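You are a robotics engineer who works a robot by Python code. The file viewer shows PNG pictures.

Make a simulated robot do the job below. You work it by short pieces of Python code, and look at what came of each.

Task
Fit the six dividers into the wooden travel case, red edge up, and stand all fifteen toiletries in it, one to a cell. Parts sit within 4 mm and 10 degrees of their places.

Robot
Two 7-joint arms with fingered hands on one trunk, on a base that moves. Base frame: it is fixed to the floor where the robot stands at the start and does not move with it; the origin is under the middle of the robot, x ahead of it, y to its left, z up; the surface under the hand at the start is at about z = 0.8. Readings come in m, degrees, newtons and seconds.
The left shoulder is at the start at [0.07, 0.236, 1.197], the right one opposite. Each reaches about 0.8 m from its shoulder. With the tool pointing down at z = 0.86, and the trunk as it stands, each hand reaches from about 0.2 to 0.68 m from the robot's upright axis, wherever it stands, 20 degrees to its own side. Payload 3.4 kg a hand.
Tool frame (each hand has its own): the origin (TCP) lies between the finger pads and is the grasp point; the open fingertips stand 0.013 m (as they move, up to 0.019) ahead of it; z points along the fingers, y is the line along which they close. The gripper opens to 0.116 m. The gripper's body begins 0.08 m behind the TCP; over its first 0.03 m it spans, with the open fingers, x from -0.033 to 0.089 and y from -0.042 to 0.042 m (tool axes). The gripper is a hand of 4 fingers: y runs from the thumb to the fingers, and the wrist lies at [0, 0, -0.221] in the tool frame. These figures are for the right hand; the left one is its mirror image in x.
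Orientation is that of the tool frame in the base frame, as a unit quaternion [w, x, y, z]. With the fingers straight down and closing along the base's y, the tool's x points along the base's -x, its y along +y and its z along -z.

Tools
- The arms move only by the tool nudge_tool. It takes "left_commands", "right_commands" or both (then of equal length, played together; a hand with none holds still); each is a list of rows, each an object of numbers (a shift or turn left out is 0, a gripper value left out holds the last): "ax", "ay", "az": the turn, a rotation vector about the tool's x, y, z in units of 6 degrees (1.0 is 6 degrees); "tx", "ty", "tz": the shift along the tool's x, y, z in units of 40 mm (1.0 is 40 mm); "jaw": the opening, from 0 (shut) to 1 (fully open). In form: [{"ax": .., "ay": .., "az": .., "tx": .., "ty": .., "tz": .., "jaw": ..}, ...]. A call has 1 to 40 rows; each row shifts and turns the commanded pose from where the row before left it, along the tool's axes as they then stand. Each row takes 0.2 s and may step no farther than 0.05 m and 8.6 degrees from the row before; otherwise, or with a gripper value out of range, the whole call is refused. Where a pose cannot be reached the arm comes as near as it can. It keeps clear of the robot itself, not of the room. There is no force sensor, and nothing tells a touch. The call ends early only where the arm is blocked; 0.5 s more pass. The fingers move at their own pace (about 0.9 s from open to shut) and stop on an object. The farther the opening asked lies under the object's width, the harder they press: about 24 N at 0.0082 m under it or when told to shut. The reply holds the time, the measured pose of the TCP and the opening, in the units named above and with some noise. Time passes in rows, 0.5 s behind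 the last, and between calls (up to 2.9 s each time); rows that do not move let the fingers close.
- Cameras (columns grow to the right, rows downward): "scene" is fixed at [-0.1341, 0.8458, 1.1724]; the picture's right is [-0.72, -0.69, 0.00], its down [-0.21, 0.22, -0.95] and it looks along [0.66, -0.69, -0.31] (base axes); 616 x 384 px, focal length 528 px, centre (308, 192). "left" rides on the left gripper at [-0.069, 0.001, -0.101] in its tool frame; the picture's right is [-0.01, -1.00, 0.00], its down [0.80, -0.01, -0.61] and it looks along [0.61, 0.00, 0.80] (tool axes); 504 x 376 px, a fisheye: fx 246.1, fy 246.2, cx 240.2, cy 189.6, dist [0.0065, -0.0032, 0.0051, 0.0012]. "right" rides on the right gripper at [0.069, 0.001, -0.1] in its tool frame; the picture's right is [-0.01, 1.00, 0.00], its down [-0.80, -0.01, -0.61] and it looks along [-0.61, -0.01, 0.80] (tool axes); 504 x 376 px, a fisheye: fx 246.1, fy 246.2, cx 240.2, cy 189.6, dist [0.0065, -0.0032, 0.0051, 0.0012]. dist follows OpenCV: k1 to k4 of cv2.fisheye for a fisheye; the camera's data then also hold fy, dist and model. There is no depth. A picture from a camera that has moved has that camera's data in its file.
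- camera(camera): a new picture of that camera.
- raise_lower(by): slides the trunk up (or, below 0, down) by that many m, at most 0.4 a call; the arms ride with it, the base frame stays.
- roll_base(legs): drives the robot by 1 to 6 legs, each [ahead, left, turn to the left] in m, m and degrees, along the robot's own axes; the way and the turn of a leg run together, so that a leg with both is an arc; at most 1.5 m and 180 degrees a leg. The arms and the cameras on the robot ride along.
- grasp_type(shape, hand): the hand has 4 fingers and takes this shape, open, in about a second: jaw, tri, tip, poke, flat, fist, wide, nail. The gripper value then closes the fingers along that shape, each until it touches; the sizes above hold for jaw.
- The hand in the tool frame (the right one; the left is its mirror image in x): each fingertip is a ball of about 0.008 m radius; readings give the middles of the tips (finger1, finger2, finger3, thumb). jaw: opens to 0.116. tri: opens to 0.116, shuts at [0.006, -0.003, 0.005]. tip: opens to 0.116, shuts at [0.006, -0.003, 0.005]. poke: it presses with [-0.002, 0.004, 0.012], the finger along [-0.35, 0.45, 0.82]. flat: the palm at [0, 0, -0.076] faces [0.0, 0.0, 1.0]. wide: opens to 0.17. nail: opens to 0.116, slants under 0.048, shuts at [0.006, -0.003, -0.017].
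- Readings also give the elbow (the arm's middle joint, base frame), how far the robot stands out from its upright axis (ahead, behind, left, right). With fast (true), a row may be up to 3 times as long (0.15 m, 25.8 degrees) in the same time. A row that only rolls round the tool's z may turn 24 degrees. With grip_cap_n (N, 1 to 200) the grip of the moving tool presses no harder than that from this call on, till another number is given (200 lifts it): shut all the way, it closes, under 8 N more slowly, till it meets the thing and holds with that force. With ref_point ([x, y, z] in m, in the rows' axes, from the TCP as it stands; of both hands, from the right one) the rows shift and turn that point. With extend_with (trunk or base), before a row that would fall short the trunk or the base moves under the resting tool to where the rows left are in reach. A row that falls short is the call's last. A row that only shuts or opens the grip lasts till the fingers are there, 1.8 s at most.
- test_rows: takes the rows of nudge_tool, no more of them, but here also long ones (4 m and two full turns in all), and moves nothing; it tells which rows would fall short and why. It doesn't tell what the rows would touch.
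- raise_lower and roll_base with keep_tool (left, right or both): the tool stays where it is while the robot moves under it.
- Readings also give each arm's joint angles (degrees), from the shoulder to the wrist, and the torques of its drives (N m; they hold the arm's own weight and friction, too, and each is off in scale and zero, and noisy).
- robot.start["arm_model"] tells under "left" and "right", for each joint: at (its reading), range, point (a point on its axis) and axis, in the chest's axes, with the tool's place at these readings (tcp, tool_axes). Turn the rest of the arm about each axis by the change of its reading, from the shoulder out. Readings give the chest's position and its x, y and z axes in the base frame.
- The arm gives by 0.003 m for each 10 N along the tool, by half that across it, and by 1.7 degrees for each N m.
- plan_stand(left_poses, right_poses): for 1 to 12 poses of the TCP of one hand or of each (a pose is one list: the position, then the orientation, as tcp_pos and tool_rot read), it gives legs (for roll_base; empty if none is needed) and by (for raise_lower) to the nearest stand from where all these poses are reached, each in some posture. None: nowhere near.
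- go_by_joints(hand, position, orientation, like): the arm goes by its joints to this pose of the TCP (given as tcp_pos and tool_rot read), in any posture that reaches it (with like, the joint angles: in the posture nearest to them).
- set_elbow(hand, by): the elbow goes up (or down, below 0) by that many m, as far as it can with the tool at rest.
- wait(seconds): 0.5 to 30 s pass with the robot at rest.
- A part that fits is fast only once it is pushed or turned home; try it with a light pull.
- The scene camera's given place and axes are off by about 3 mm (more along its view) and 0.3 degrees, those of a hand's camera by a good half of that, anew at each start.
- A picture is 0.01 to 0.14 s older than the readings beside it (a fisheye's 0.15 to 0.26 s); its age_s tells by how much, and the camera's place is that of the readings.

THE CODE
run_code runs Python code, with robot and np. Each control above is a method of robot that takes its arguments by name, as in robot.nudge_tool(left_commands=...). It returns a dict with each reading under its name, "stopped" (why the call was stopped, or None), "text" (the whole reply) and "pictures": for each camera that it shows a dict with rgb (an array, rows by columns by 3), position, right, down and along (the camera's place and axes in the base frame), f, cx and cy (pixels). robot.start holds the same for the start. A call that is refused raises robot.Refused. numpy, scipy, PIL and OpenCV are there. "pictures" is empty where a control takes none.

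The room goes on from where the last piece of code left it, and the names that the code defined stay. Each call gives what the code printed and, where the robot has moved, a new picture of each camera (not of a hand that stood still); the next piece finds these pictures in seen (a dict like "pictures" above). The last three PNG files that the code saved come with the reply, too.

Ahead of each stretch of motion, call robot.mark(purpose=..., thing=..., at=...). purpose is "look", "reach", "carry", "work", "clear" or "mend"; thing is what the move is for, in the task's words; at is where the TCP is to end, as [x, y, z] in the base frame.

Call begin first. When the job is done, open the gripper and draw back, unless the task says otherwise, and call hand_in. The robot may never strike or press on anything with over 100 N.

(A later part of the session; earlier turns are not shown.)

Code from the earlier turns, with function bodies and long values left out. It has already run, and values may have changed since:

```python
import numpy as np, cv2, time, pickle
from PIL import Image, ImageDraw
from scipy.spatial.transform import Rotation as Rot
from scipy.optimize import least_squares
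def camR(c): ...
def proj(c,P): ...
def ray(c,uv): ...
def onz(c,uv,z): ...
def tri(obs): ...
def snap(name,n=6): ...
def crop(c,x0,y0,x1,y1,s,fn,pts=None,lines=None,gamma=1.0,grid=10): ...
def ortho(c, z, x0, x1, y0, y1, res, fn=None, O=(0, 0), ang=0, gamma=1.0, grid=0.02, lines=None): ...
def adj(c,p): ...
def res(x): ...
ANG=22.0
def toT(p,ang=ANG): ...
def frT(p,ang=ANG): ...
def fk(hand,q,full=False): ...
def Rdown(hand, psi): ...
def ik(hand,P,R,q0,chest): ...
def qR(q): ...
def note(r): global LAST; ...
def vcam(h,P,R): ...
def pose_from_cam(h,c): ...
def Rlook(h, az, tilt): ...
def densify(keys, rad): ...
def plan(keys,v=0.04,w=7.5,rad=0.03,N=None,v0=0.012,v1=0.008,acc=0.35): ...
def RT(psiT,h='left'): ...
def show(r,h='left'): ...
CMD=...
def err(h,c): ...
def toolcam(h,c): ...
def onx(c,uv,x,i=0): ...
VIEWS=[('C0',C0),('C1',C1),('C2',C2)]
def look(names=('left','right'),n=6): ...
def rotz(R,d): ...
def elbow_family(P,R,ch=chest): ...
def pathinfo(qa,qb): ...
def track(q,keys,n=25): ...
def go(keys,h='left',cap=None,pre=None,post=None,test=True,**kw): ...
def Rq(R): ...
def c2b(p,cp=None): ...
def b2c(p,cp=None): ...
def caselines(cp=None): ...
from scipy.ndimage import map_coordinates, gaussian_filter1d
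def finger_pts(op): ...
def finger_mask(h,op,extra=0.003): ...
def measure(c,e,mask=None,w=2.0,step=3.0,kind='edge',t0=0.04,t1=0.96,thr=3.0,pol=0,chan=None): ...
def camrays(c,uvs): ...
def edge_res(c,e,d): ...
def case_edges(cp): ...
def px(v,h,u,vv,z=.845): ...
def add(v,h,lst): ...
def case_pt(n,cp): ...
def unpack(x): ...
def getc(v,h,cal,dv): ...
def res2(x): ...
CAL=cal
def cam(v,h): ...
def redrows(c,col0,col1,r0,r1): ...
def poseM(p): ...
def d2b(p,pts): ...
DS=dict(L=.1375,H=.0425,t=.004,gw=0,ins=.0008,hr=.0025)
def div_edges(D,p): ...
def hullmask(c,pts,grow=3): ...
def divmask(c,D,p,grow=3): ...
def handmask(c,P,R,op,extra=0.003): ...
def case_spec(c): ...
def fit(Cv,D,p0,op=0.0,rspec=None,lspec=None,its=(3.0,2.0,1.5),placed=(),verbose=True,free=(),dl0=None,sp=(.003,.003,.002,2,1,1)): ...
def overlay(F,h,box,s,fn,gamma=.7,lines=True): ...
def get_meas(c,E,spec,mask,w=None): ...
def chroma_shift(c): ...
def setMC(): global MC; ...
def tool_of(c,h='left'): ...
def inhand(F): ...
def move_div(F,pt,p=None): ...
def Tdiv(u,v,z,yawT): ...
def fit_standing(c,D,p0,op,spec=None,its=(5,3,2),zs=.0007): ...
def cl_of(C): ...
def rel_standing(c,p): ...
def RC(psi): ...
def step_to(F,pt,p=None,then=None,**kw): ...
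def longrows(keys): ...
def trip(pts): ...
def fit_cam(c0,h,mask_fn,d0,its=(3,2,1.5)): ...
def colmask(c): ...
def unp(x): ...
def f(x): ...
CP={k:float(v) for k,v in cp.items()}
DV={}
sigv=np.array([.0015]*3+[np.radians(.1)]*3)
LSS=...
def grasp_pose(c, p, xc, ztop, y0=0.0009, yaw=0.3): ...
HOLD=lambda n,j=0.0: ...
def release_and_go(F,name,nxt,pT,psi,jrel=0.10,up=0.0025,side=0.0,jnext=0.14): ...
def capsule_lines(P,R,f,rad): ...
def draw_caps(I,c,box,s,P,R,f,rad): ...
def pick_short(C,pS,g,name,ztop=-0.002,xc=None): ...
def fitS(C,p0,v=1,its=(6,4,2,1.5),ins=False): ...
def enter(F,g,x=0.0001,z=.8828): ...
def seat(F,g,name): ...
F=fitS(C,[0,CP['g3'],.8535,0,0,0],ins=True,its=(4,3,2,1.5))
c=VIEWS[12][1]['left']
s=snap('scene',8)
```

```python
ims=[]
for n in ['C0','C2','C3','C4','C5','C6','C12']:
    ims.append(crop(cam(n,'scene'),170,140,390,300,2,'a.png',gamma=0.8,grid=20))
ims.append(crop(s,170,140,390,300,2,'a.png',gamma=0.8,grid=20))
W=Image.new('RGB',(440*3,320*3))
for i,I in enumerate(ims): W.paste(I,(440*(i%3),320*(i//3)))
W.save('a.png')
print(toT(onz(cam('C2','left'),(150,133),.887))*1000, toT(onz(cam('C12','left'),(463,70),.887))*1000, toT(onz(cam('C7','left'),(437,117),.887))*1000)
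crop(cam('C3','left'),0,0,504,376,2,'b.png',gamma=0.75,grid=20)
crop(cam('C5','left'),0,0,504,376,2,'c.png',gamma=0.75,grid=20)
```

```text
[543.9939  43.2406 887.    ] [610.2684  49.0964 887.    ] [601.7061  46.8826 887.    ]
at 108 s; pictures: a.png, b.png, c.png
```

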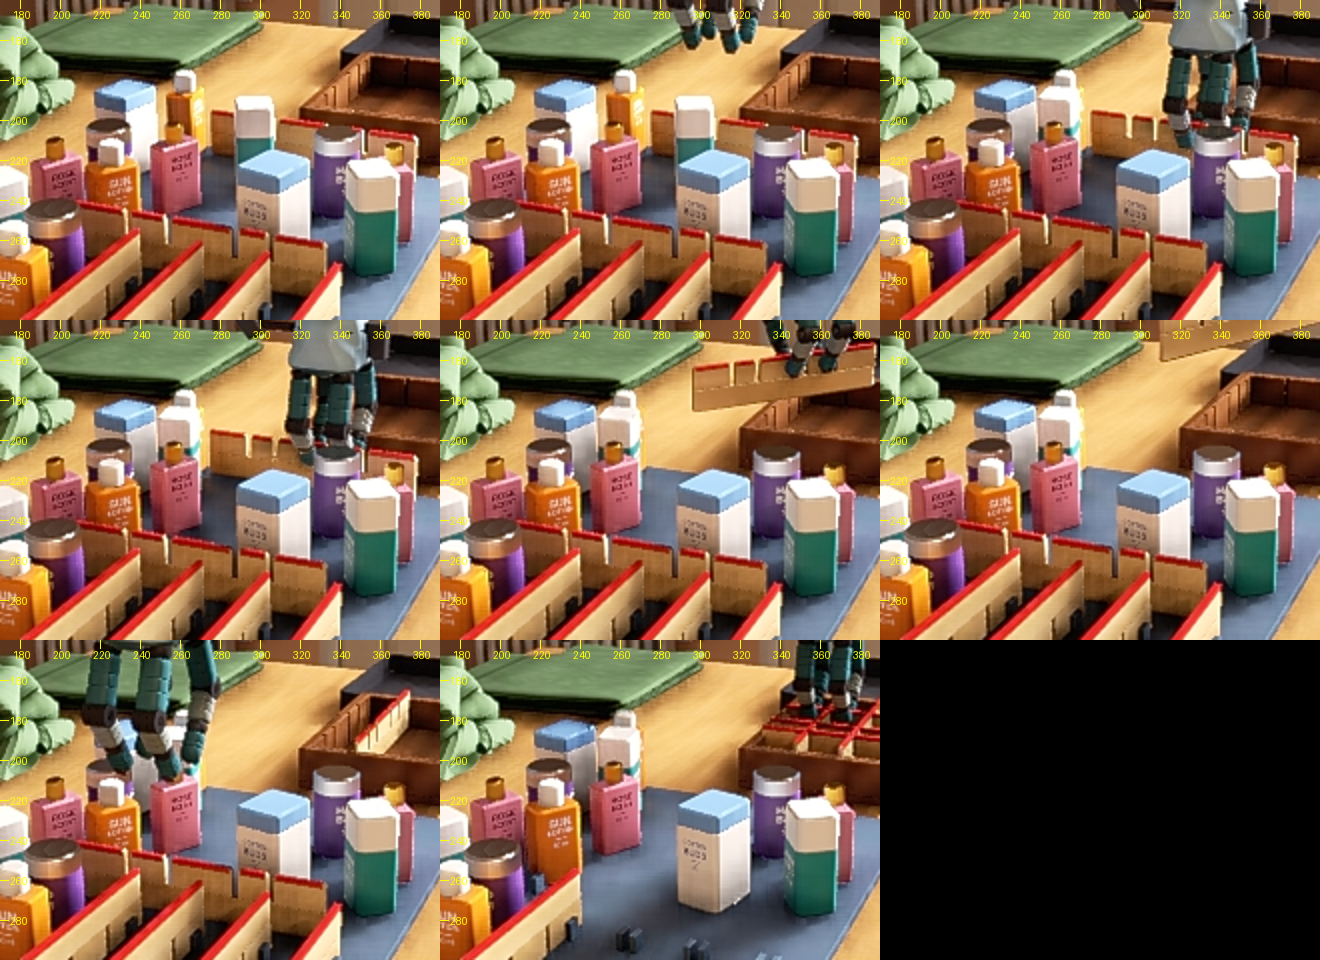

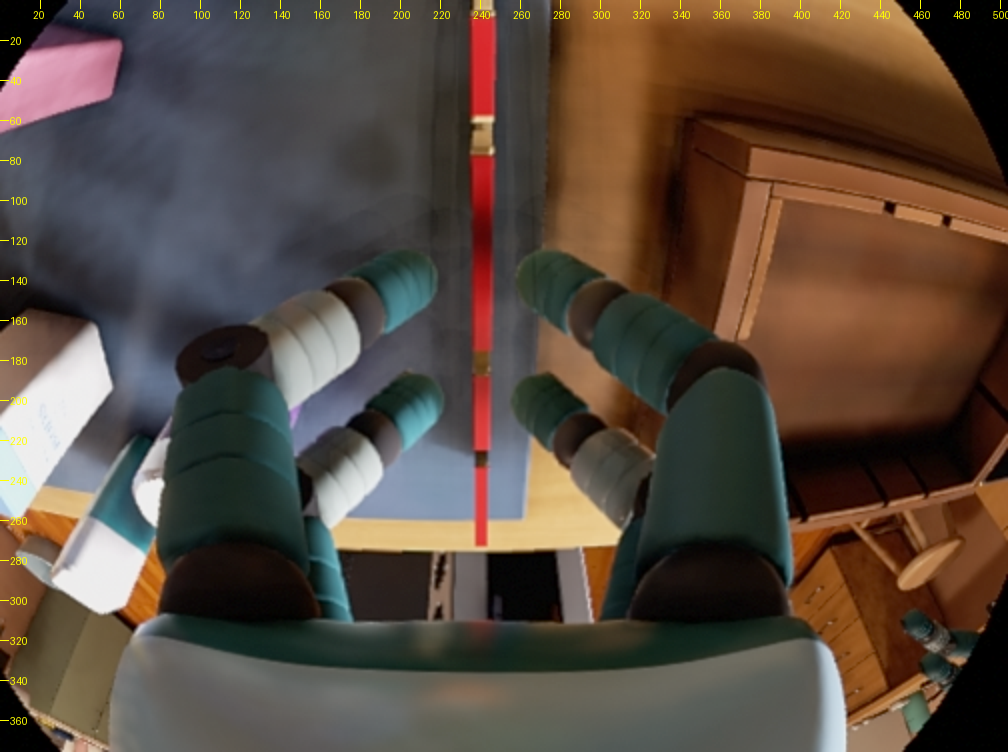

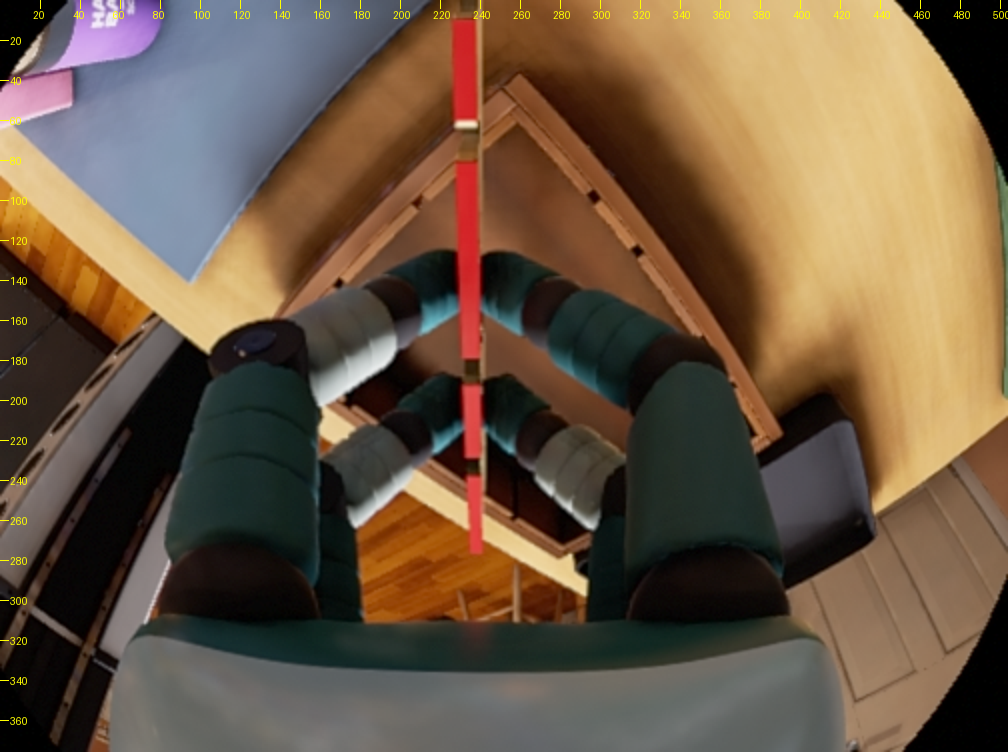

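```python
from scipy.spatial import ConvexHull
ZM=0.8095
SH={'box':dict(a=45.,b=37.,H=77.,hb=66.,c=1.5),
    'deo':dict(a=34.,b=30.,H=77.,hb=50.,c=3.),
    'jar':dict(r=18.,rl=18.5,H=69.,hb=57.),
    'sun':dict(a=37.,b=25.,H=78.,hb=63.,c=3.,r=9.),
    'rose':dict(a=36.,b=19.,H=73.,hb=61.,c=2.,r=6.)}
IT={'box1':[467,169,77.5],'box2':[648,62,70],'box3':[637,338,96],'deo1':[398,155,128],'deo2':[606,47,15],'deo3':[640,258,130],
    'jar1':[455,72,0],'jar2':[633,122,0],'jar3':[585,282,0],'sun1':[632,-12,100],'sun2':[600,176,55],'sun3':[580,329,2],
    'rose1':[397,97,126],'rose2':[578,112,62],'rose3':[647,178,30]}
kind=lambda n:n[:-1]
def cbox(a,b,z0,z1,c,ct=None,cb=None):
    ct=c if ct is None else ct; cb=c if cb is None else cb; V=[]
    for z,d in [(z0,cb),(z0+cb,0),(z1-ct,0),(z1,ct)]:
        for sx,sy in [(1,1),(-1,1),(-1,-1),(1,-1)]:
            if d>0: V.append((sx*(a/2-max(c,d)),sy*(b/2-max(c,d)),z))
            else: V+= [(sx*a/2,sy*(b/2-c),z),(sx*(a/2-c),sy*b/2,z)]
    return np.array(V)
AN=np.linspace(0,2*np.pi,36,endpoint=False)
def ccyl(r,z0,z1,c=0.5):
    return np.concatenate([np.stack([rr*np.cos(AN),rr*np.sin(AN),np.full(36,z)],1) for rr,z in [(r,z0),(r,z1-c),(r-c,z1)]])
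def parts(k,S):
    if k in('box','deo'): return [cbox(S['a'],S['b'],0,S['H'],S['c'])]
    if k=='jar': return [ccyl(S['r'],0,S['hb']),ccyl(S['rl'],S['hb'],S['H'],1.)]
    return [cbox(S['a'],S['b'],0,S['hb'],S['c']),ccyl(S['r'],S['hb']-.2,S['H'],.7)]
def rings(k,S):   # colour borders round the body: list of (points, outward normals)
    if k in('box','deo'):
        a,b,c,z=S['a']/2,S['b']/2,S['c'],S['hb']
        return np.array([(a,-b+c,z),(a,b-c,z),(a-c,b,z),(-a+c,b,z),(-a,b-c,z),(-a,-b+c,z),(-a+c,-b,z),(a-c,-b,z)])
    return None
def pose6(p):   # p: u,v,yaw[,z,rx,ry] (mm, deg; table frame) -> R,t in base (m)
    p=np.r_[p,np.zeros(6-len(p))]
    R=Rot.from_euler('z',ANG,degrees=True).as_matrix()@Rot.from_rotvec(np.radians([p[4],p[5],0])).as_matrix()@Rot.from_euler('z',p[2],degrees=True).as_matrix()
    return R,frT((p[0]/1e3,p[1]/1e3,ZM+p[3]/1e3))
def wparts(k,S,p):
    R,t=pose6(p); return [V@R.T/1e3+t for V in parts(k,S)]
def hull_eq(V): return ConvexHull(V).equations
def hits(eq,o,P,eps=2e-4):
    # does the segment o->P (N,3) pass through the convex solid (shrunk by eps)?
    n,d=eq[:,:3],eq[:,3]+eps; a=n@o+d; b=(P-o)@n.T
    with np.errstate(divide='ignore',invalid='ignore'): t=-a[None]/b
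    t0=np.where(b<0,t,-np.inf).max(1); t1=np.where(b>0,t,np.inf).min(1)
    return (np.maximum(t0,0)<np.minimum(t1,1))
def sil(c,V,step=2.5):
    o=c['position']; d=V-o; z=d.mean(0); z/=np.linalg.norm(z); x=np.cross(z,[.3,.1,1]); x/=np.linalg.norm(x); y=np.cross(z,x)
    g=np.stack([d@x,d@y],1)/(d@z)[:,None]; h=ConvexHull(g).vertices; uv=proj(c,V[h]); L=np.linalg.norm(np.roll(uv,-1,0)-uv,axis=1); cum=np.r_[0,np.cumsum(L)]
    s=np.arange(step/2,cum[-1],step); e=np.searchsorted(cum,s)-1; t=(s-cum[e])/L[e]
    return h[e],np.roll(h,-1)[e],t
def samples(c,k,S,p,occ=(),mask=None,step=2.5):
    W=wparts(k,S,p); out=[]; eqs=[hull_eq(V) for V in W]; o=c['position']; R,t0=pose6(p)
    sets=[(ip,V)+sil(c,V,step) for ip,V in enumerate(W)]
    rg=rings(k,S)
    if rg is not None:
        V=rg@R.T/1e3+t0; I=[];J=[];T=[]
        for i in (0,2,4,6):
            n=int(np.linalg.norm(np.diff(proj(c,V[[i,i+1]]),axis=0))/step)
            for t in np.linspace(.1,.9,n): I.append(i);J.append(i+1);T.append(t)
        if I: sets.append((-1,V,np.array(I),np.array(J),np.array(T)))
    for ip,V,i,j,t in sets:
        P=V[i]+(V[j]-V[i])*t[:,None]; uv=proj(c,P); d=proj(c,P+(V[j]-V[i])*.02)-uv; d/=np.linalg.norm(d,axis=1)[:,None]+1e-12
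        ok=(uv[:,0]>4)&(uv[:,0]<c['rgb'].shape[1]-5)&(uv[:,1]>4)&(uv[:,1]<c['rgb'].shape[0]-5)
        for q,eq in enumerate(eqs):
            if q!=ip: ok&=~hits(eq,o,P+(o-P)/np.linalg.norm(o-P,axis=1)[:,None]*.0005,1e-4)
        for eq in occ: ok&=~hits(eq,o,P,-0.0012)
        if mask is not None:
            ui=np.clip(np.round(uv).astype(int),0,[mask.shape[1]-1,mask.shape[0]-1]); ok&=mask[ui[:,1],ui[:,0]]==0
        if ok.any(): out.append(dict(ip=ip,i=i[ok],j=j[ok],t=t[ok],uv=uv[ok],d=d[ok],P=P[ok]))
    return out
def profiles(c,uv,d,w):
    if 'f32' not in c: c['f32']=c['rgb'].astype(np.float32)
    im=c['f32']; nn=np.stack([-d[:,1],d[:,0]],1); offs=np.arange(-w-1.5,w+1.51,0.25); al=np.array([-.8,0,.8])
    X=uv[:,None,None]+offs[None,:,None,None]*nn[:,None,None]+al[None,None,:,None]*d[:,None,None]
    pr=np.stack([map_coordinates(im[...,k],[X[...,1],X[...,0]],order=1,mode='nearest').mean(2) for k in range(3)],-1)
    g=np.linalg.norm(gaussian_filter1d(pr,2.0,axis=1,order=1,mode='nearest')*4,axis=2)/np.sqrt(3)
    return offs,g,nn
def edge_meas(c,m,w,thr=4):
    offs,g,nn=profiles(c,m['uv'],m['d'],w)
    pk=(g>=np.roll(g,1,1))&(g>=np.roll(g,-1,1))&(np.abs(offs)<=w)[None]
    sc=np.where(pk,np.sqrt(g)*np.exp(-.5*(offs/(w*0.9))**2)[None],-1); i=sc.argmax(1); r=np.arange(len(i)); i=np.clip(i,1,len(offs)-2)
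    ok=(sc[r,i]>0)&(g[r,i]>thr); o=offs[i]+0.125*(g[r,i-1]-g[r,i+1])/(g[r,i-1]-2*g[r,i]+g[r,i+1]-1e-9)
    m={k:(v[ok] if k!='ip' else v) for k,v in m.items()}; m['n']=nn[ok]; m['m']=m['uv']+o[ok,None]*nn[ok]; m['g']=g[r,i][ok]
    return m
def mres(c,k,S,p,ms,W=None):
    R,t0=pose6(p); PL=parts(k,S); out=[]
    for m in ms:
        V=PL[m['ip']] if m['ip']>=0 else rings(k,S); P=(V[m['i']]+(V[m['j']]-V[m['i']])*m['t'][:,None])@R.T/1e3+t0
        out.append(((proj(c,P)-m['m'])*m['n']).sum(1))
    return np.concatenate(out) if out else np.zeros(0)
def draw_items(c,items,box,s,fn,mask=None,gamma=.75,extra=(),meas=None):
    I=crop(c,*box,s,fn,gamma=gamma,grid=20); D=ImageDraw.Draw(I); EQ={n:[hull_eq(V) for V in wparts(kind(n),SH[kind(n)],p)] for n,p in items.items()}
    for n,p in items.items():
        for m in samples(c,kind(n),SH[kind(n)],p,[e for q in EQ if q!=n for e in EQ[q]]+list(extra),mask,step=max(1.,4/s)):
            for uv in m['uv']:
                X,Y=(uv[0]-box[0]+.5)*s-.5,(uv[1]-box[1]+.5)*s-.5; D.ellipse([X-.8,Y-.8,X+.8,Y+.8],fill=(0,255,0))
    for m in (meas or []):
        for uv in m['m']:
            X,Y=(uv[0]-box[0]+.5)*s-.5,(uv[1]-box[1]+.5)*s-.5; D.ellipse([X-1,Y-1,X+1,Y+1],fill=(255,0,0))
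    I.save(fn); return I
SC=adj(s,CAL['s']); VIEWS.append(('S1',{'scene':s}))
draw_items(SC,IT,(100,165,400,330),4,'a.png')
draw_items(cam('C12','left'),IT,(0,0,504,200),3,'b.png',mask=finger_mask('left',.018))
draw_items(cam('C7','left'),IT,(150,0,504,200),4,'c.png',mask=finger_mask('left',.002))
```

```text
at 108 s; pictures: a.png, b.png, c.png
```

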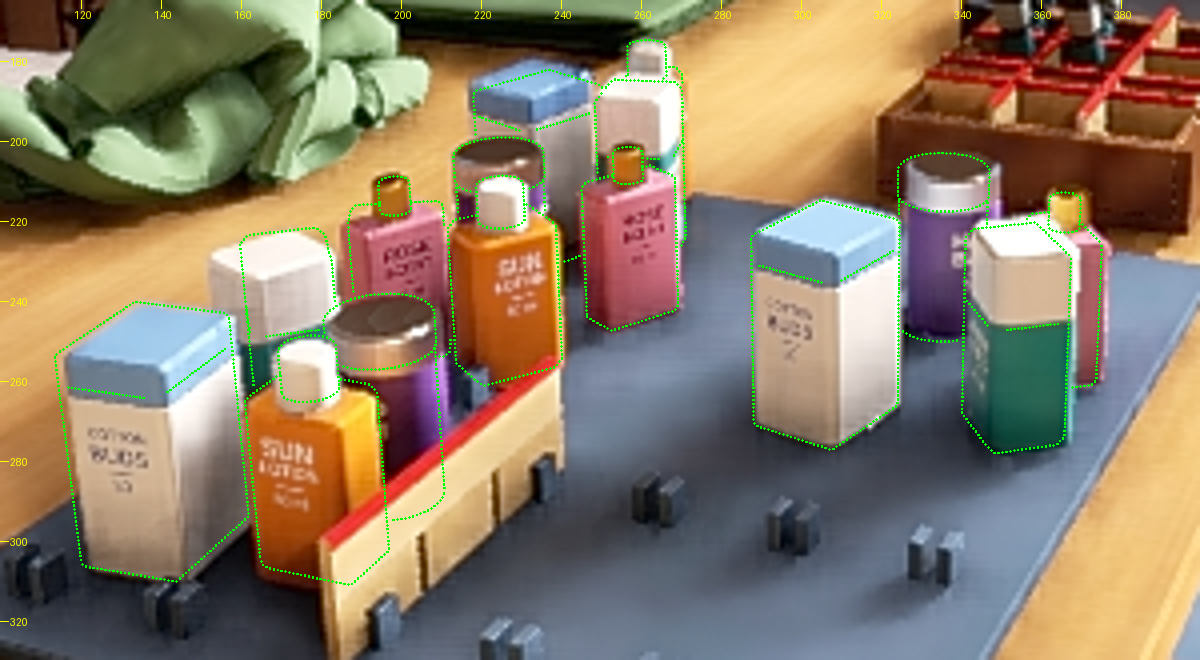

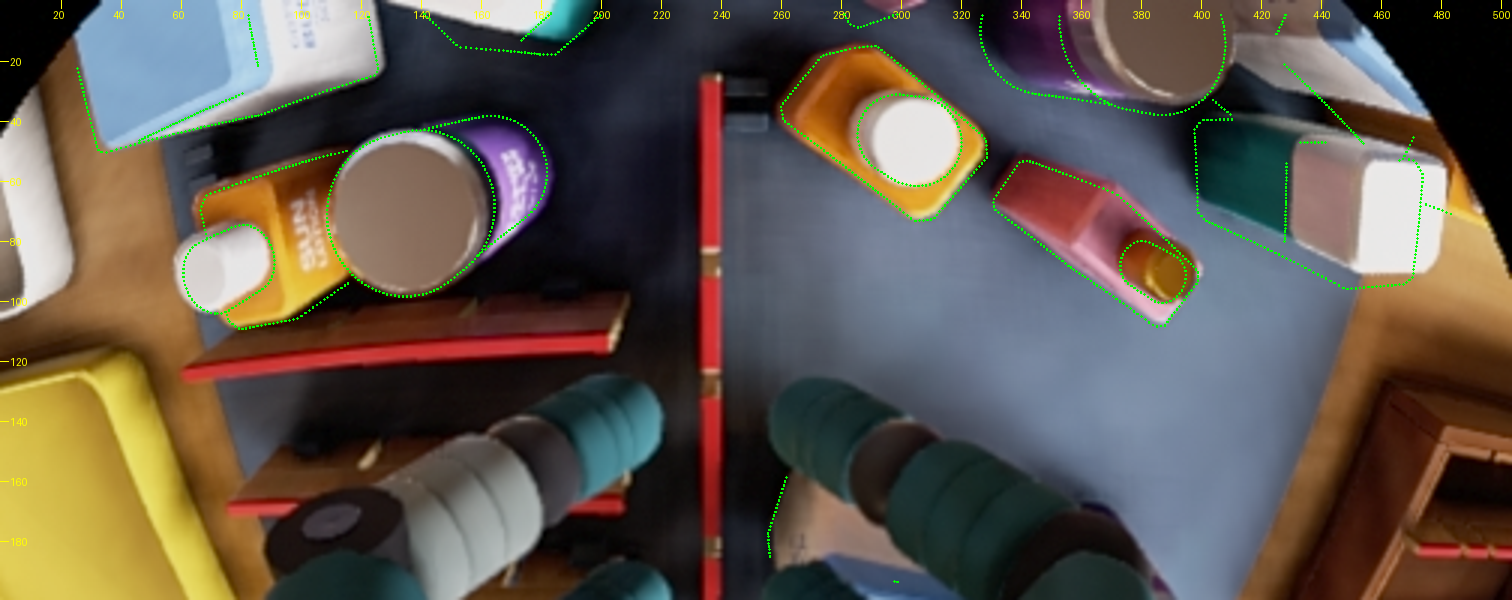

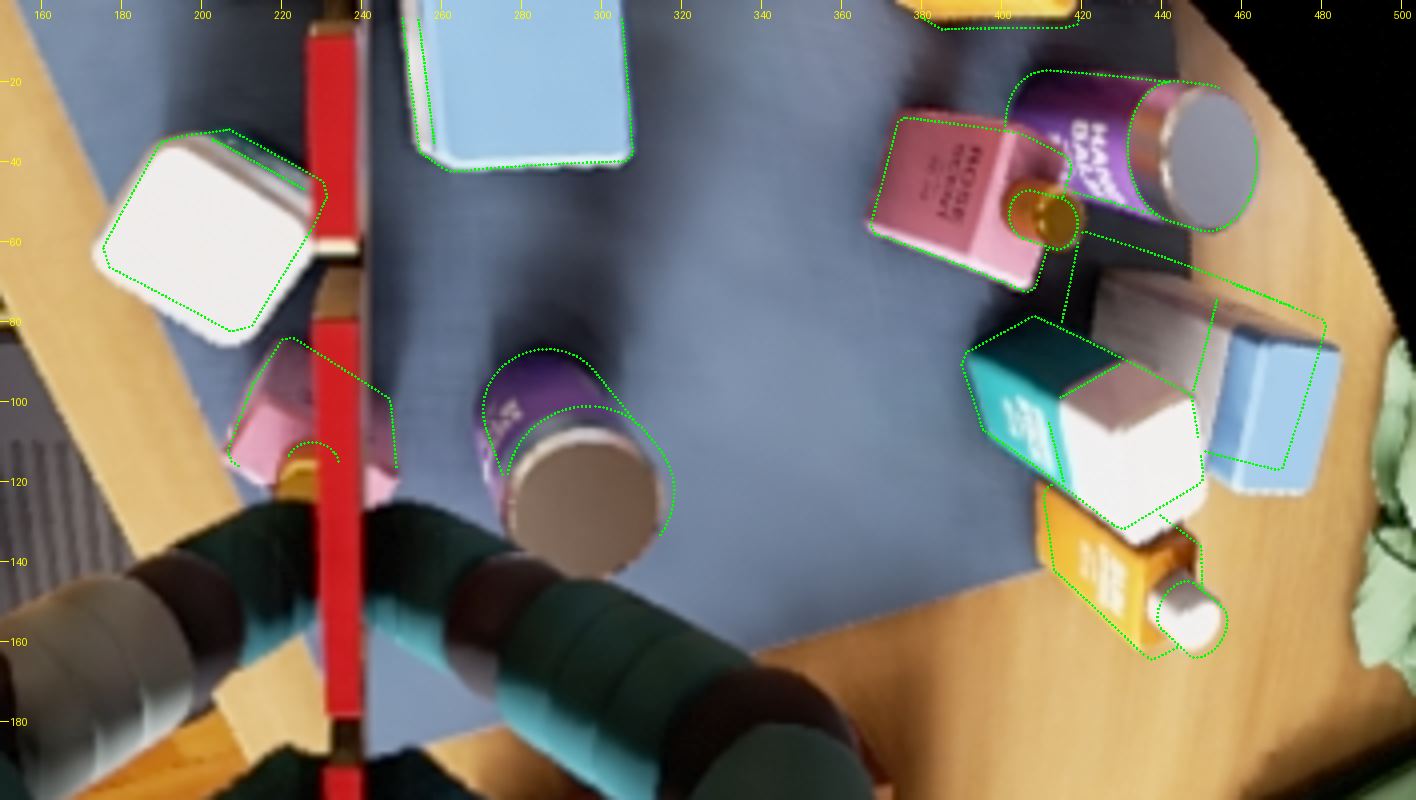

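```python
def dividerT(u,v,yaw,L): 
    R,t=pose6([u,v,yaw]); return hull_eq(cbox(L,5,0,43.5,.5)@R.T/1e3+t)
S4eq=dividerT(541.5,311,90,139); L2eq=dividerT(512,215,0,202); SQ=[dividerT(u,311,90,139) for u in (392,441,491)]
mh=finger_mask('left',.002); mh[:,222:246]=1
FV={'S1':(SC,None,[S4eq],[]),
    'C12':(cam('C12','left'),finger_mask('left',.018),[S4eq,L2eq]+SQ,[]),
    'C7':(cam('C7','left'),mh,[L2eq],[]),'C6':(cam('C6','left'),mh,[L2eq],[]),
    'C2':(cam('C2','left'),finger_mask('left',.018),[S4eq,L2eq],['deo2']),
    'C34':(cam('C34','left'),finger_mask('left',.018),[S4eq,SQ[2]],[]),
    'C29':(cam('C29','left'),finger_mask('left',.018),[S4eq,SQ[2],SQ[1]],[]),
    'C1':(cam('C1','left'),finger_mask('left',.116),[S4eq,L2eq]+SQ,['deo2']),
    'C0':(cam('C0','left'),finger_mask('left',.116),[S4eq,L2eq]+SQ,['deo2']),
    'C13':(cam('C13','left'),finger_mask('left',.018),[S4eq,L2eq]+SQ,[])}
def allEQ(items): return {n:[hull_eq(V) for V in wparts(kind(n),SH[kind(n)],p)] for n,p in items.items()}
def score(n,p,EQ,views):
    tot=0
    for vn,(c,mask,ex,skip) in views.items():
        if n in skip: continue
        for m in samples(c,kind(n),SH[kind(n)],p,[e for q in EQ if q!=n and q not in skip for e in EQ[q]]+ex,mask,step=4):
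            offs,g,nn=profiles(c,m['uv'],m['d'],1.0); tot+=(np.sqrt(g[:,np.abs(offs)<=1].max(1))-2.2).sum()
    return tot
import time; t0=time.time()
IT['jar1']=[452,70,0]; IT['box2']=[648,52,70]; IT['deo2']=[609,45,10]; IT['deo3']=[643,260,10]; IT['rose3']=[649,179,10]
for n in ['box2','deo2','deo3','rose3','sun1']:
    EQ=allEQ(IT); vs={k:FV[k] for k in ['S1','C12','C7','C6','C34','C2']}; best=[]
    for yaw in range(0,180,12):
        for du,dv in [(0,0),(3,0),(-3,0),(0,3),(0,-3)]:
            p=[IT[n][0]+du,IT[n][1]+dv,yaw]; best.append((score(n,p,EQ,vs),p))
    best.sort(key=lambda x:-x[0]); print(n,[(round(a),b) for a,b in best[:5]],time.time()-t0); IT[n]=best[0][1]
```

```text
box2 [(160, [651, 52, 84]), (131, [651, 52, 120]), (126, [651, 52, 72]), (124, [651, 52, 156]), (116, [651, 52, 12])] 6.805185794830322
deo2 [(579, [609, 42, 108]), (570, [609, 42, 96]), (560, [609, 45, 96]), (550, [609, 42, 12]), (549, [609, 42, 0])] 13.156366348266602
deo3 [(237, [643, 260, 168]), (219, [640, 260, 72]), (213, [643, 263, 168]), (213, [643, 263, 84]), (201, [643, 260, 84])] 19.540162563323975
rose3 [(118, [649, 182, 72]), (114, [649, 179, 60]), (110, [649, 179, 72]), (109, [649, 182, 60]), (98, [646, 179, 84])] 26.65427541732788
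sun1 [(296, [632, -9, 96]), (285, [632, -12, 96]), (275, [632, -9, 84]), (272, [632, -12, 156]), (269, [629, -12, 120])] 33.476096868515015
at 108 s; pictures: none, as the robot has not moved
```

```python
from scipy.sparse import lil_matrix
IT['deo2']=[609,42,102]
def gfit(views,names,ws=(4,3,2,1.5),shapes=True,DC=None,verbose=True):
    DC=DC if DC is not None else {}
    for v in views: DC.setdefault(v,np.zeros(6))
    ks=sorted({kind(n) for n in names}) if shapes else []; SH0={k:dict(SH[k]) for k in ks}
    for w in ws:
        EQ=allEQ(IT); M=[]
        for vn,(c0,mask,ex,skip) in views.items():
            c=adj(c0,DC[vn])
            for n in names:
                if n in skip: continue
                ms=[edge_meas(c,m,w) for m in samples(c,kind(n),SH[kind(n)],IT[n],[e for q in EQ if q!=n and q not in skip for e in EQ[q]]+ex,mask,step=3)]
                ms=[m for m in ms if len(m['t'])]; N=sum(len(m['t']) for m in ms)
                if N>5: M.append((vn,n,ms,N,np.concatenate([np.clip(m['g']/15,.3,1) for m in ms])))
        idx={}; x0=[]
        for n in names: idx[n]=len(x0); x0+=list(IT[n][:3])
        for k in ks: idx[k]=len(x0); x0+=list(SH[k].values())
        for v in views: idx[v]=len(x0); x0+=list(DC[v]*1000)
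        x0=np.array(x0,float); pri=x0.copy(); sg=np.full(len(x0),20.)
        for k in ks: pri[idx[k]:idx[k]+len(SH[k])]=list(SH0[k].values()); sg[idx[k]:idx[k]+len(SH[k])]=[.7 if q=='c' else 3 for q in SH[k]]
        for v in views: pri[idx[v]:idx[v]+6]=0; sg[idx[v]:idx[v]+6]=[.8,.8,.8,1.2,1.2,1.2]
        def S_(x,k): return dict(zip(SH[k],x[idx[k]:idx[k]+len(SH[k])])) if k in ks else SH[k]
        def f(x):
            cs={v:adj(views[v][0],x[idx[v]:idx[v]+6]/1000) for v in views}
            return np.concatenate([mres(cs[vn],kind(n),S_(x,kind(n)),x[idx[n]:idx[n]+3],ms)*wt/.7 for vn,n,ms,N,wt in M]+[(x-pri)/sg*1.5])
        sp=lil_matrix((sum(m[3] for m in M)+len(x0),len(x0)),dtype=int); r=0
        for vn,n,ms,N,wt in M:
            sp[r:r+N,idx[n]:idx[n]+3]=1; sp[r:r+N,idx[vn]:idx[vn]+6]=1
            if ks: sp[r:r+N,idx[kind(n)]:idx[kind(n)]+len(SH[kind(n)])]=1
            r+=N
        for i in range(len(x0)): sp[r+i,i]=1
        s_=least_squares(f,x0,loss='soft_l1',jac_sparsity=sp,max_nfev=8,diff_step=None); x=s_.x
        for n in names: IT[n]=list(x[idx[n]:idx[n]+3])
        for k in ks: SH[k]=S_(x,k)
        for v in views: DC[v]=x[idx[v]:idx[v]+6]/1000
        if verbose: print('w',w,'med',np.median(np.abs(s_.fun)).round(2),round(time.time()-t0))
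    if verbose:
        for n in names: print(n,np.round(IT[n],1),[(m[0],m[3]) for m in M if m[1]==n])
        for k in ks: print(k,{a:round(float(b),1) for a,b in SH[k].items()})
        for v in views: print(v,(DC[v]*1000).round(1))
    return DC,M
t0=time.time()
DC,M=gfit(FV,list(IT))
draw_items(adj(SC,DC['S1']),IT,(100,165,400,330),4,'a.png')
draw_items(adj(FV['C12'][0],DC['C12']),IT,(0,0,504,200),3,'b.png',mask=finger_mask('left',.018))
draw_items(adj(FV['C34'][0],DC['C34']),IT,(150,80,504,330),4,'c.png',mask=finger_mask('left',.018))
```

```text
w 4 med 0.61 12
w 3 med 0.38 28
w 2 med 0.32 40
w 1.5 med 0.3 54
box1 [468.1 168.6  75.8] [('S1', 70), ('C12', 13), ('C7', 53), ('C2', 48), ('C34', 43), ('C29', 51), ('C1', 60), ('C0', 61), ('C13', 36)]
box2 [650.3  52.   80.4] [('S1', 17), ('C12', 9), ('C7', 33), ('C6', 8)]
box3 [635.7 337.8  96. ] [('S1', 69), ('C12', 70), ('C34', 112), ('C29', 64), ('C1', 60), ('C0', 22), ('C13', 37)]
deo1 [398.  153.  124.4] [('S1', 57), ('C12', 20), ('C7', 51), ('C6', 29), ('C29', 20), ('C1', 46), ('C0', 41)]
deo2 [609.9  44.4 101.2] [('S1', 32), ('C12', 60), ('C7', 67), ('C6', 58), ('C13', 18)]
deo3 [643.2 263.2 160.8] [('S1', 25), ('C12', 21), ('C34', 17), ('C29', 33), ('C1', 16), ('C13', 8)]
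jar1 [453.1  69.8   7.4] [('S1', 38), ('C7', 44), ('C6', 21), ('C1', 46), ('C0', 48), ('C13', 23)]
jar2 [635.3 121.    3.6] [('S1', 24), ('C12', 46), ('C7', 52), ('C2', 59), ('C13', 53)]
jar3 [583.8 282.8  -4.8] [('S1', 31), ('C12', 87), ('C29', 30), ('C1', 48), ('C0', 23), ('C13', 132)]
sun1 [629.7  -8.8  90.8] [('S1', 17), ('C7', 46), ('C6', 55), ('C2', 32)]
sun2 [599.1 178.7  57.8] [('S1', 48), ('C12', 97), ('C7', 6), ('C2', 49), ('C13', 164)]
sun3 [579.8 333.   -0. ] [('S1', 53), ('C12', 72), ('C34', 56), ('C29', 80), ('C1', 40), ('C0', 49), ('C13', 34)]
rose1 [397.1  95.4 125.9] [('S1', 26), ('C7', 20), ('C6', 59), ('C1', 41), ('C0', 40)]
rose2 [578.5 113.2  61.5] [('S1', 47), ('C12', 83), ('C7', 67), ('C2', 74), ('C13', 101)]
rose3 [647.8 181.1  62.6] [('S1', 26), ('C29', 6)]
box {'a': 45.8, 'b': 37.5, 'H': 79.1, 'hb': 64.3, 'c': 2.7}
deo {'a': 36.7, 'b': 31.6, 'H': 78.5, 'hb': 50.9, 'c': 2.9}
jar {'r': 19.0, 'rl': 18.9, 'H': 69.4, 'hb': 56.3}
rose {'a': 37.7, 'b': 19.6, 'H': 75.6, 'hb': 60.4, 'c': 2.0, 'r': 7.3}
sun {'a': 37.4, 'b': 25.8, 'H': 78.5, 'hb': 63.3, 'c': 3.1, 'r': 9.5}
S1 [-1.  -0.1  0.8  0.   0.1  4.8]
C12 [-1.3  1.5  0.3  0.1  0.1 -2.5]
C7 [ 0.9  0.4 -0.6 -1.1  1.6  0.6]
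C6 [ 1.4  0.8 -0.2 -0.3  0.3  3.3]
C2 [-1.7  2.1  0.3  0.3  1.9 -0.6]
C34 [ 0.2  0.3 -0.4 -0.5  2.7  0.1]
C29 [ 0.3  1.7 -0.5 -0.8  0.6  0.1]
C1 [ 1.3  0.2  0.6 -0.9  0.6  0.4]
C0 [-0.3  0.1 -1.   0.  -0.9  0.8]
C13 [-0.1  1.3  0.1 -0.5  0.5  0.1]
at 108 s; pictures: a.png, b.png, c.png
```

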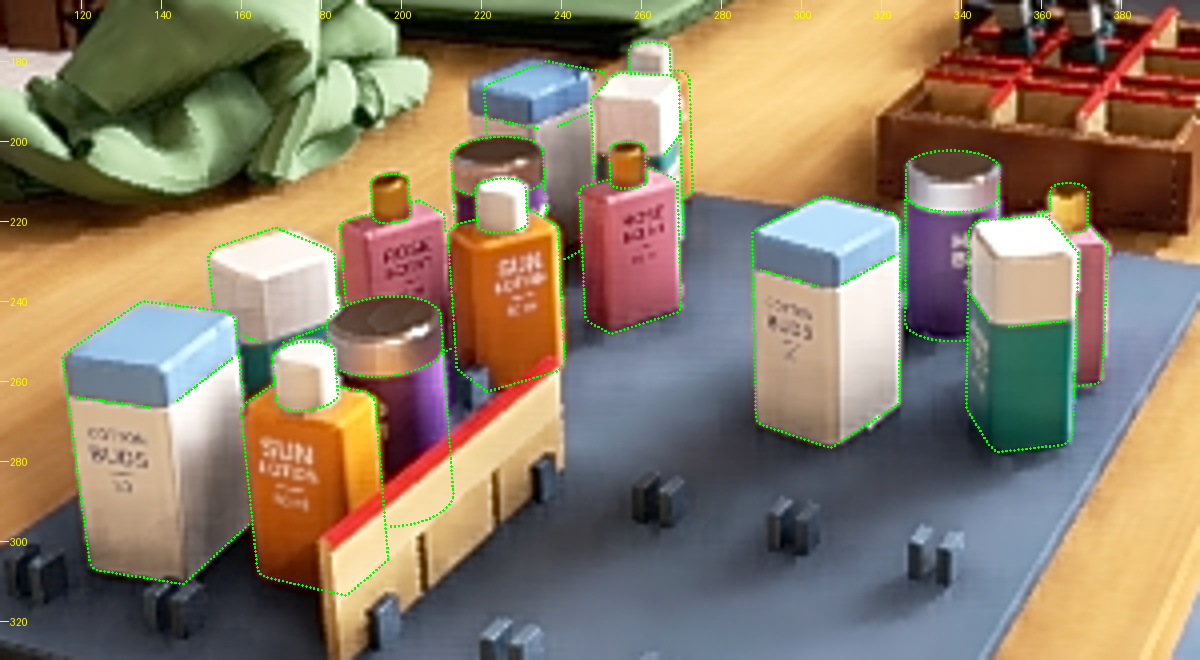

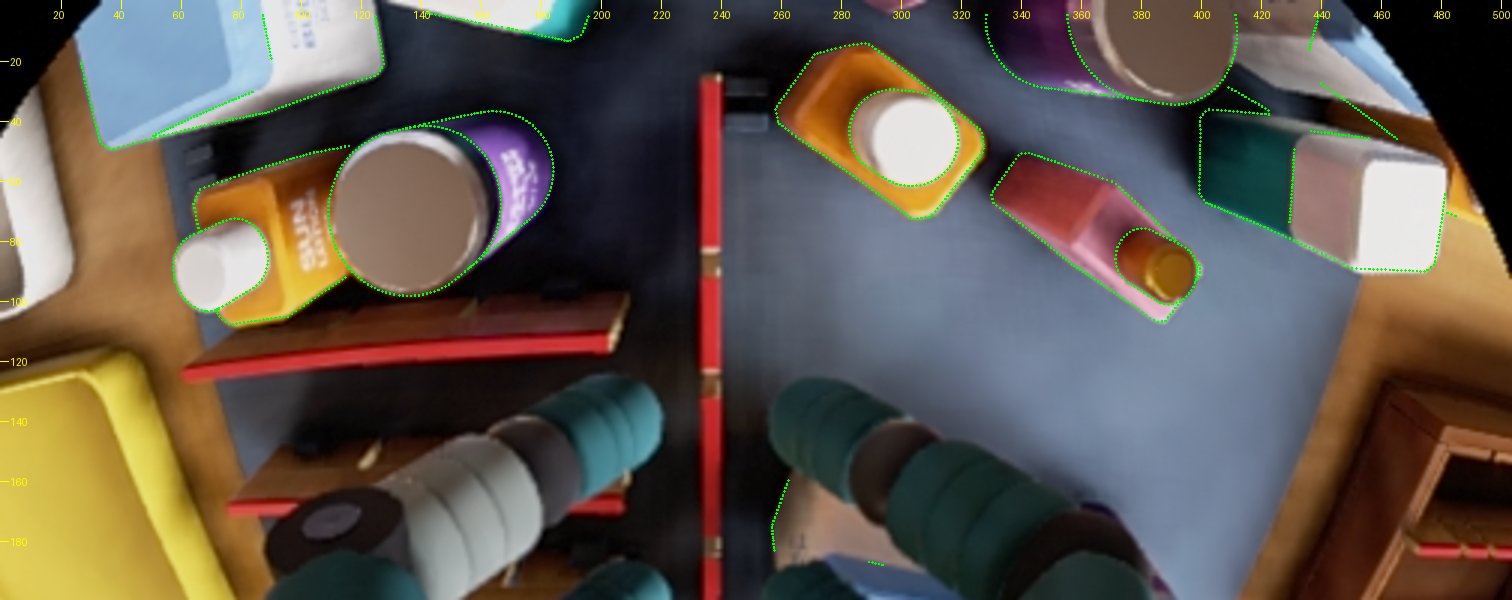

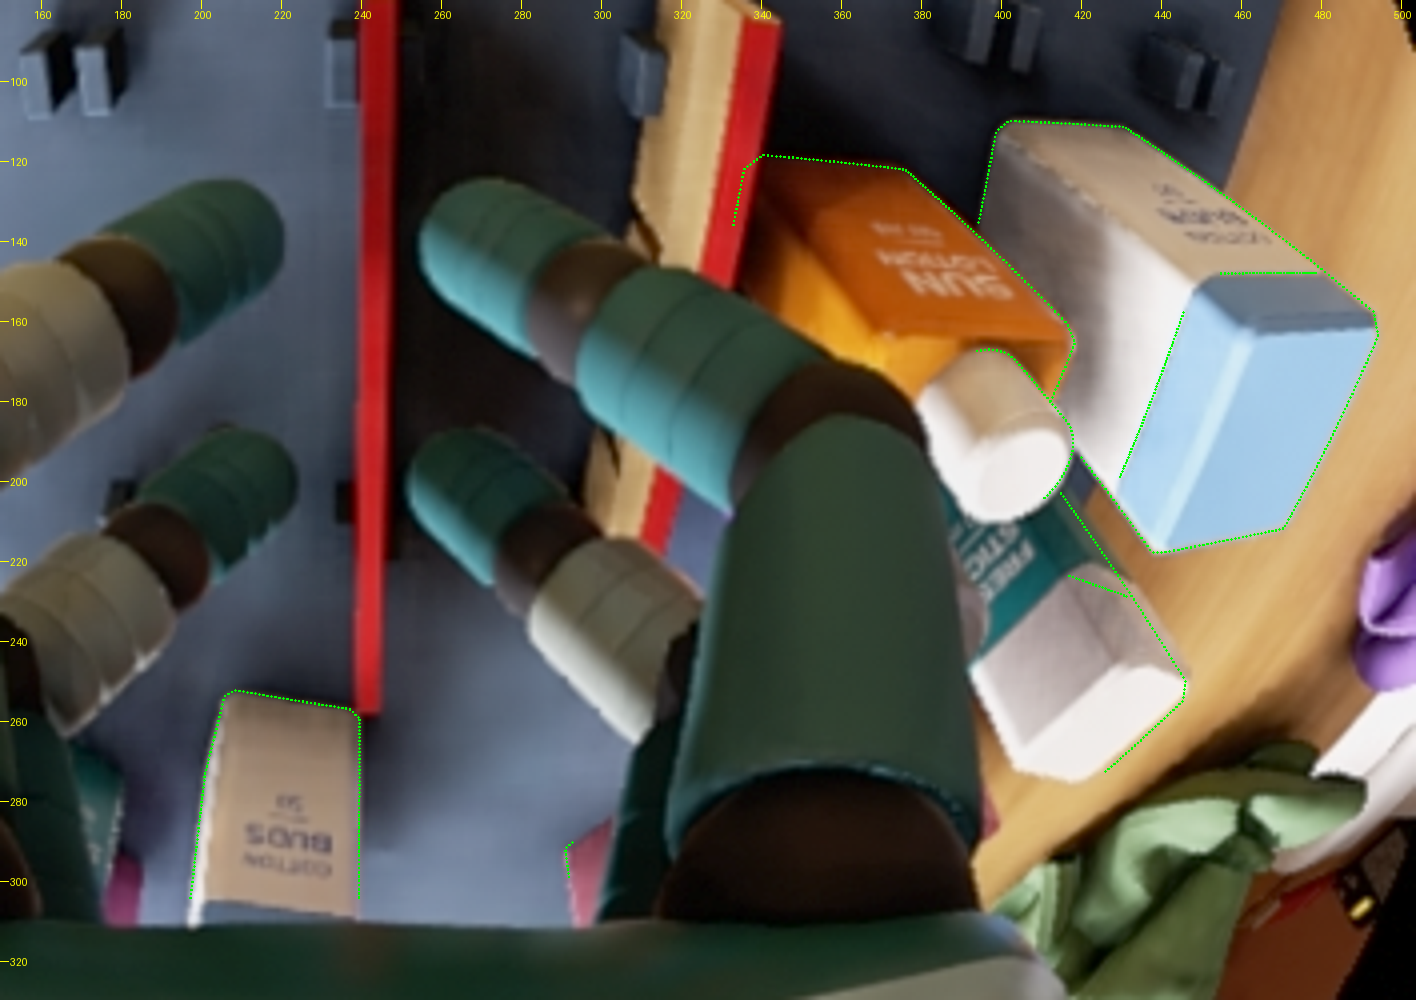

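```python
r=release_and_go(F,'third short divider','fourth short divider',(0.5405,0.384,0.886),90)
C=look(('left','right'))
c=cl_of(C)
pS=fit_standing(c,DS,Tdiv(.5415,.311,.852,90),0.018,spec=LSS,its=(6,4,2),zs=.002)
rel_standing(c,pS)
draw_items(c,IT,(0,0,504,376),2,'a.png',mask=finger_mask('left',.018))
crop(C['right'],120,0,350,170,4,'b.png')
```

```text
left t 108.7 stopped None T [ 486.9 -205.   851.5] open 0.0086 q [61.9, 20.4, -73.3, 80.6, -116.8, 93.5, -10.5] elbow [0.3381, 0.226, 1.0805]
 rows 2 tcp-cmd [-0.7  1.2 -1.4] chest z 1.1976
left t 114.4 stopped None T [540.2 385.6 888.4] open 0.0154 q [51.6, 97.6, -73.7, 77.3, -80.2, 70.0, 0.5] elbow [0.0997, 0.4283, 1.2095]
 rows 23 tcp-cmd [-0.3  1.6  2.4] chest z 1.1992
C40 left cam-cmd [-0.1   2.09  1.61] [ 0.07  0.18 -0.2 ]
C40 right cam-cmd [ 0.91  2.22 -0.68] [ 0.16 -0.27  0.1 ]
standing T [540.5  310.81 853.07] yawT 89.69 pitch -0.02 n [('topp', 37), ('topm', 37), ('eP', 2), ('eM', 2)] rms 0.29
in tool: centre x 75.3, y at TCP -0.62, top z 34.4, yaw -0.11 tool T [540.4 386.1 887.6] tilt [-0.19  0.  ]
at 114 s; pictures: scene, left, a.png, b.png
```

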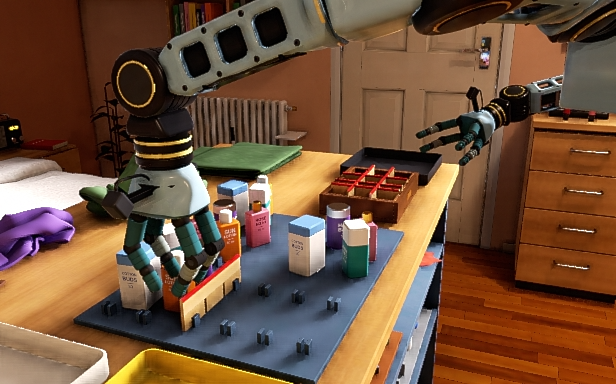

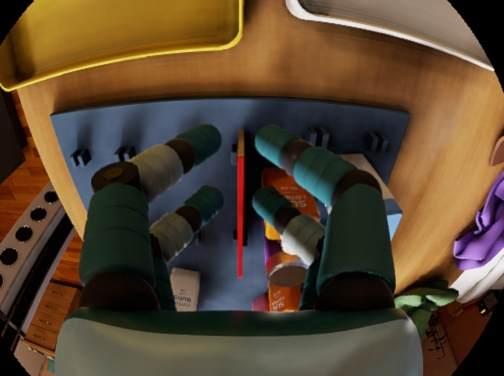

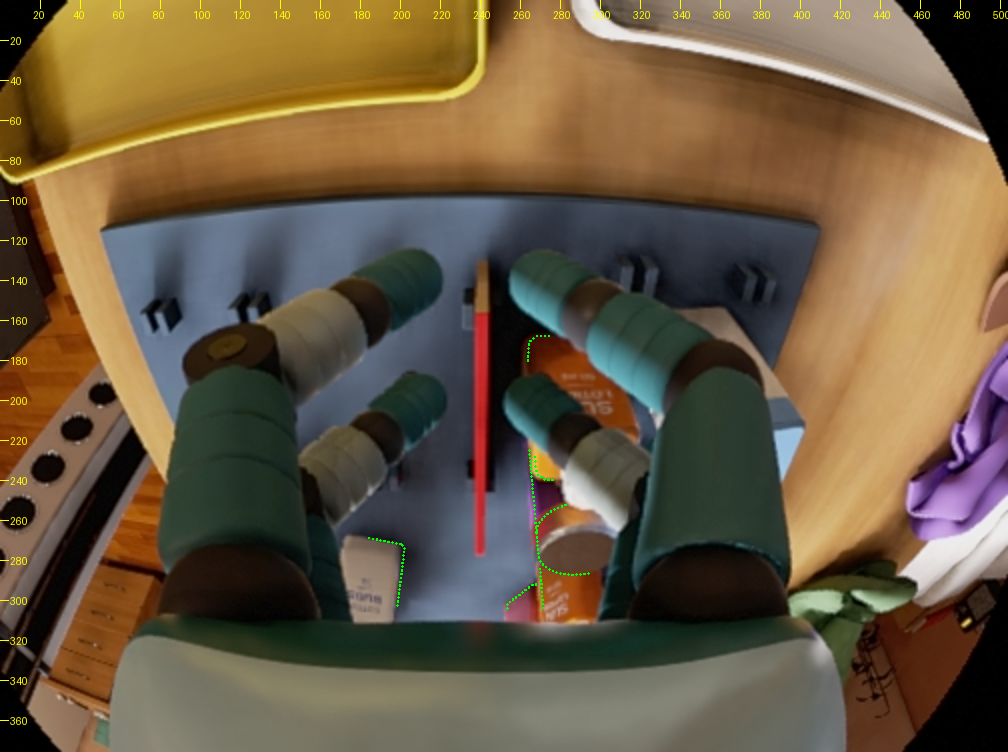

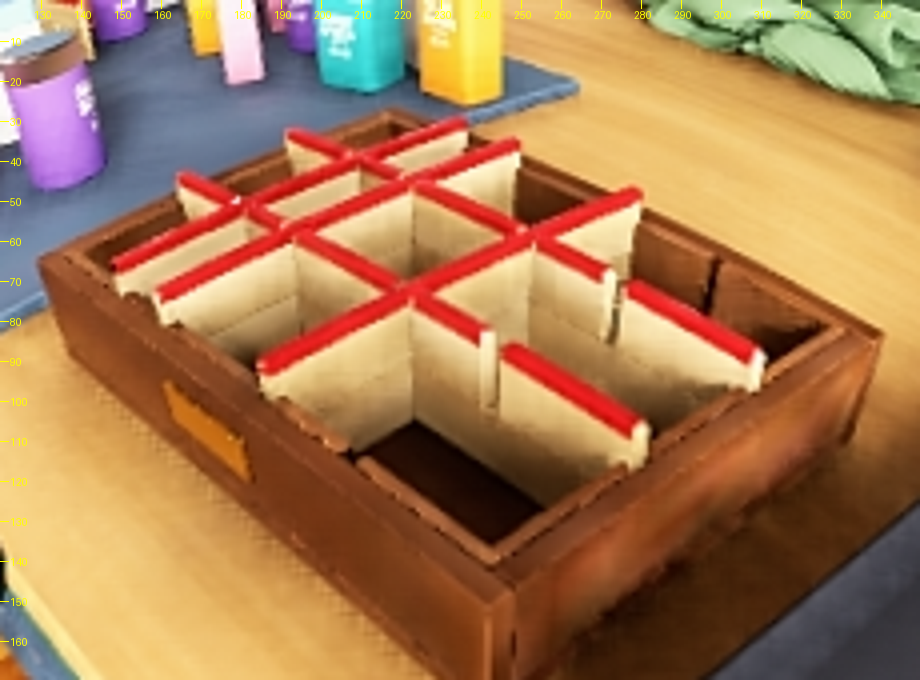

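```python
(Pa,Ra),(Pb,Rb)=grasp_pose(c,pS,0.0695,-0.004,y0=0.0008,yaw=-0.1); CMD['left']=[Pa,Ra,0.14]
print(toT(Pb)*1000)
r=go([(Pb+[0,0,0.014],Rb,0.14),(Pb,Rb,0.14)],v=0.012,v1=0.004,rad=0.006,post=[dict(jaw=0.14),dict(jaw=0.0)])
robot.mark(purpose='carry',thing='fourth short divider',at=c2b((0.0695,CP['g4'],0.85)).tolist())
r=go([(Pb+[0,0,0.012],Rb,0)],N=2,post=HOLD(1))
C=look(('left','scene'))
crop(cl_of(C),100,60,400,330,3,'a.png',gamma=.7)
draw_items(adj(adj(C['scene'],CAL['s']),DC['S1']),IT,(100,165,400,350),4,'b.png')
```

```text
[541.6773 380.3047 849.067 ]
left t 117.1 stopped None T [542.9 379.1 849.7] open 0.0 q [48.8, 94.2, -76.1, 75.5, -79.9, 64.4, 1.2] elbow [0.1135, 0.4282, 1.2007]
 rows 7 tcp-cmd [ 1.2 -1.2  0.6] chest z 1.1992
left t 118.0 stopped None T [543.2 379.4 860. ] open 0.0 q [49.4, 95.2, -75.1, 76.5, -80.3, 65.9, 1.5] elbow [0.1087, 0.4289, 1.2034]
 rows 3 tcp-cmd [ 1.5 -1.  -1.1] chest z 1.1992
C41 left cam-cmd [ 1.83 -1.42  1.03] [ 0.09 -0.11 -0.06]
at 118 s; pictures: scene, left, a.png, b.png
```

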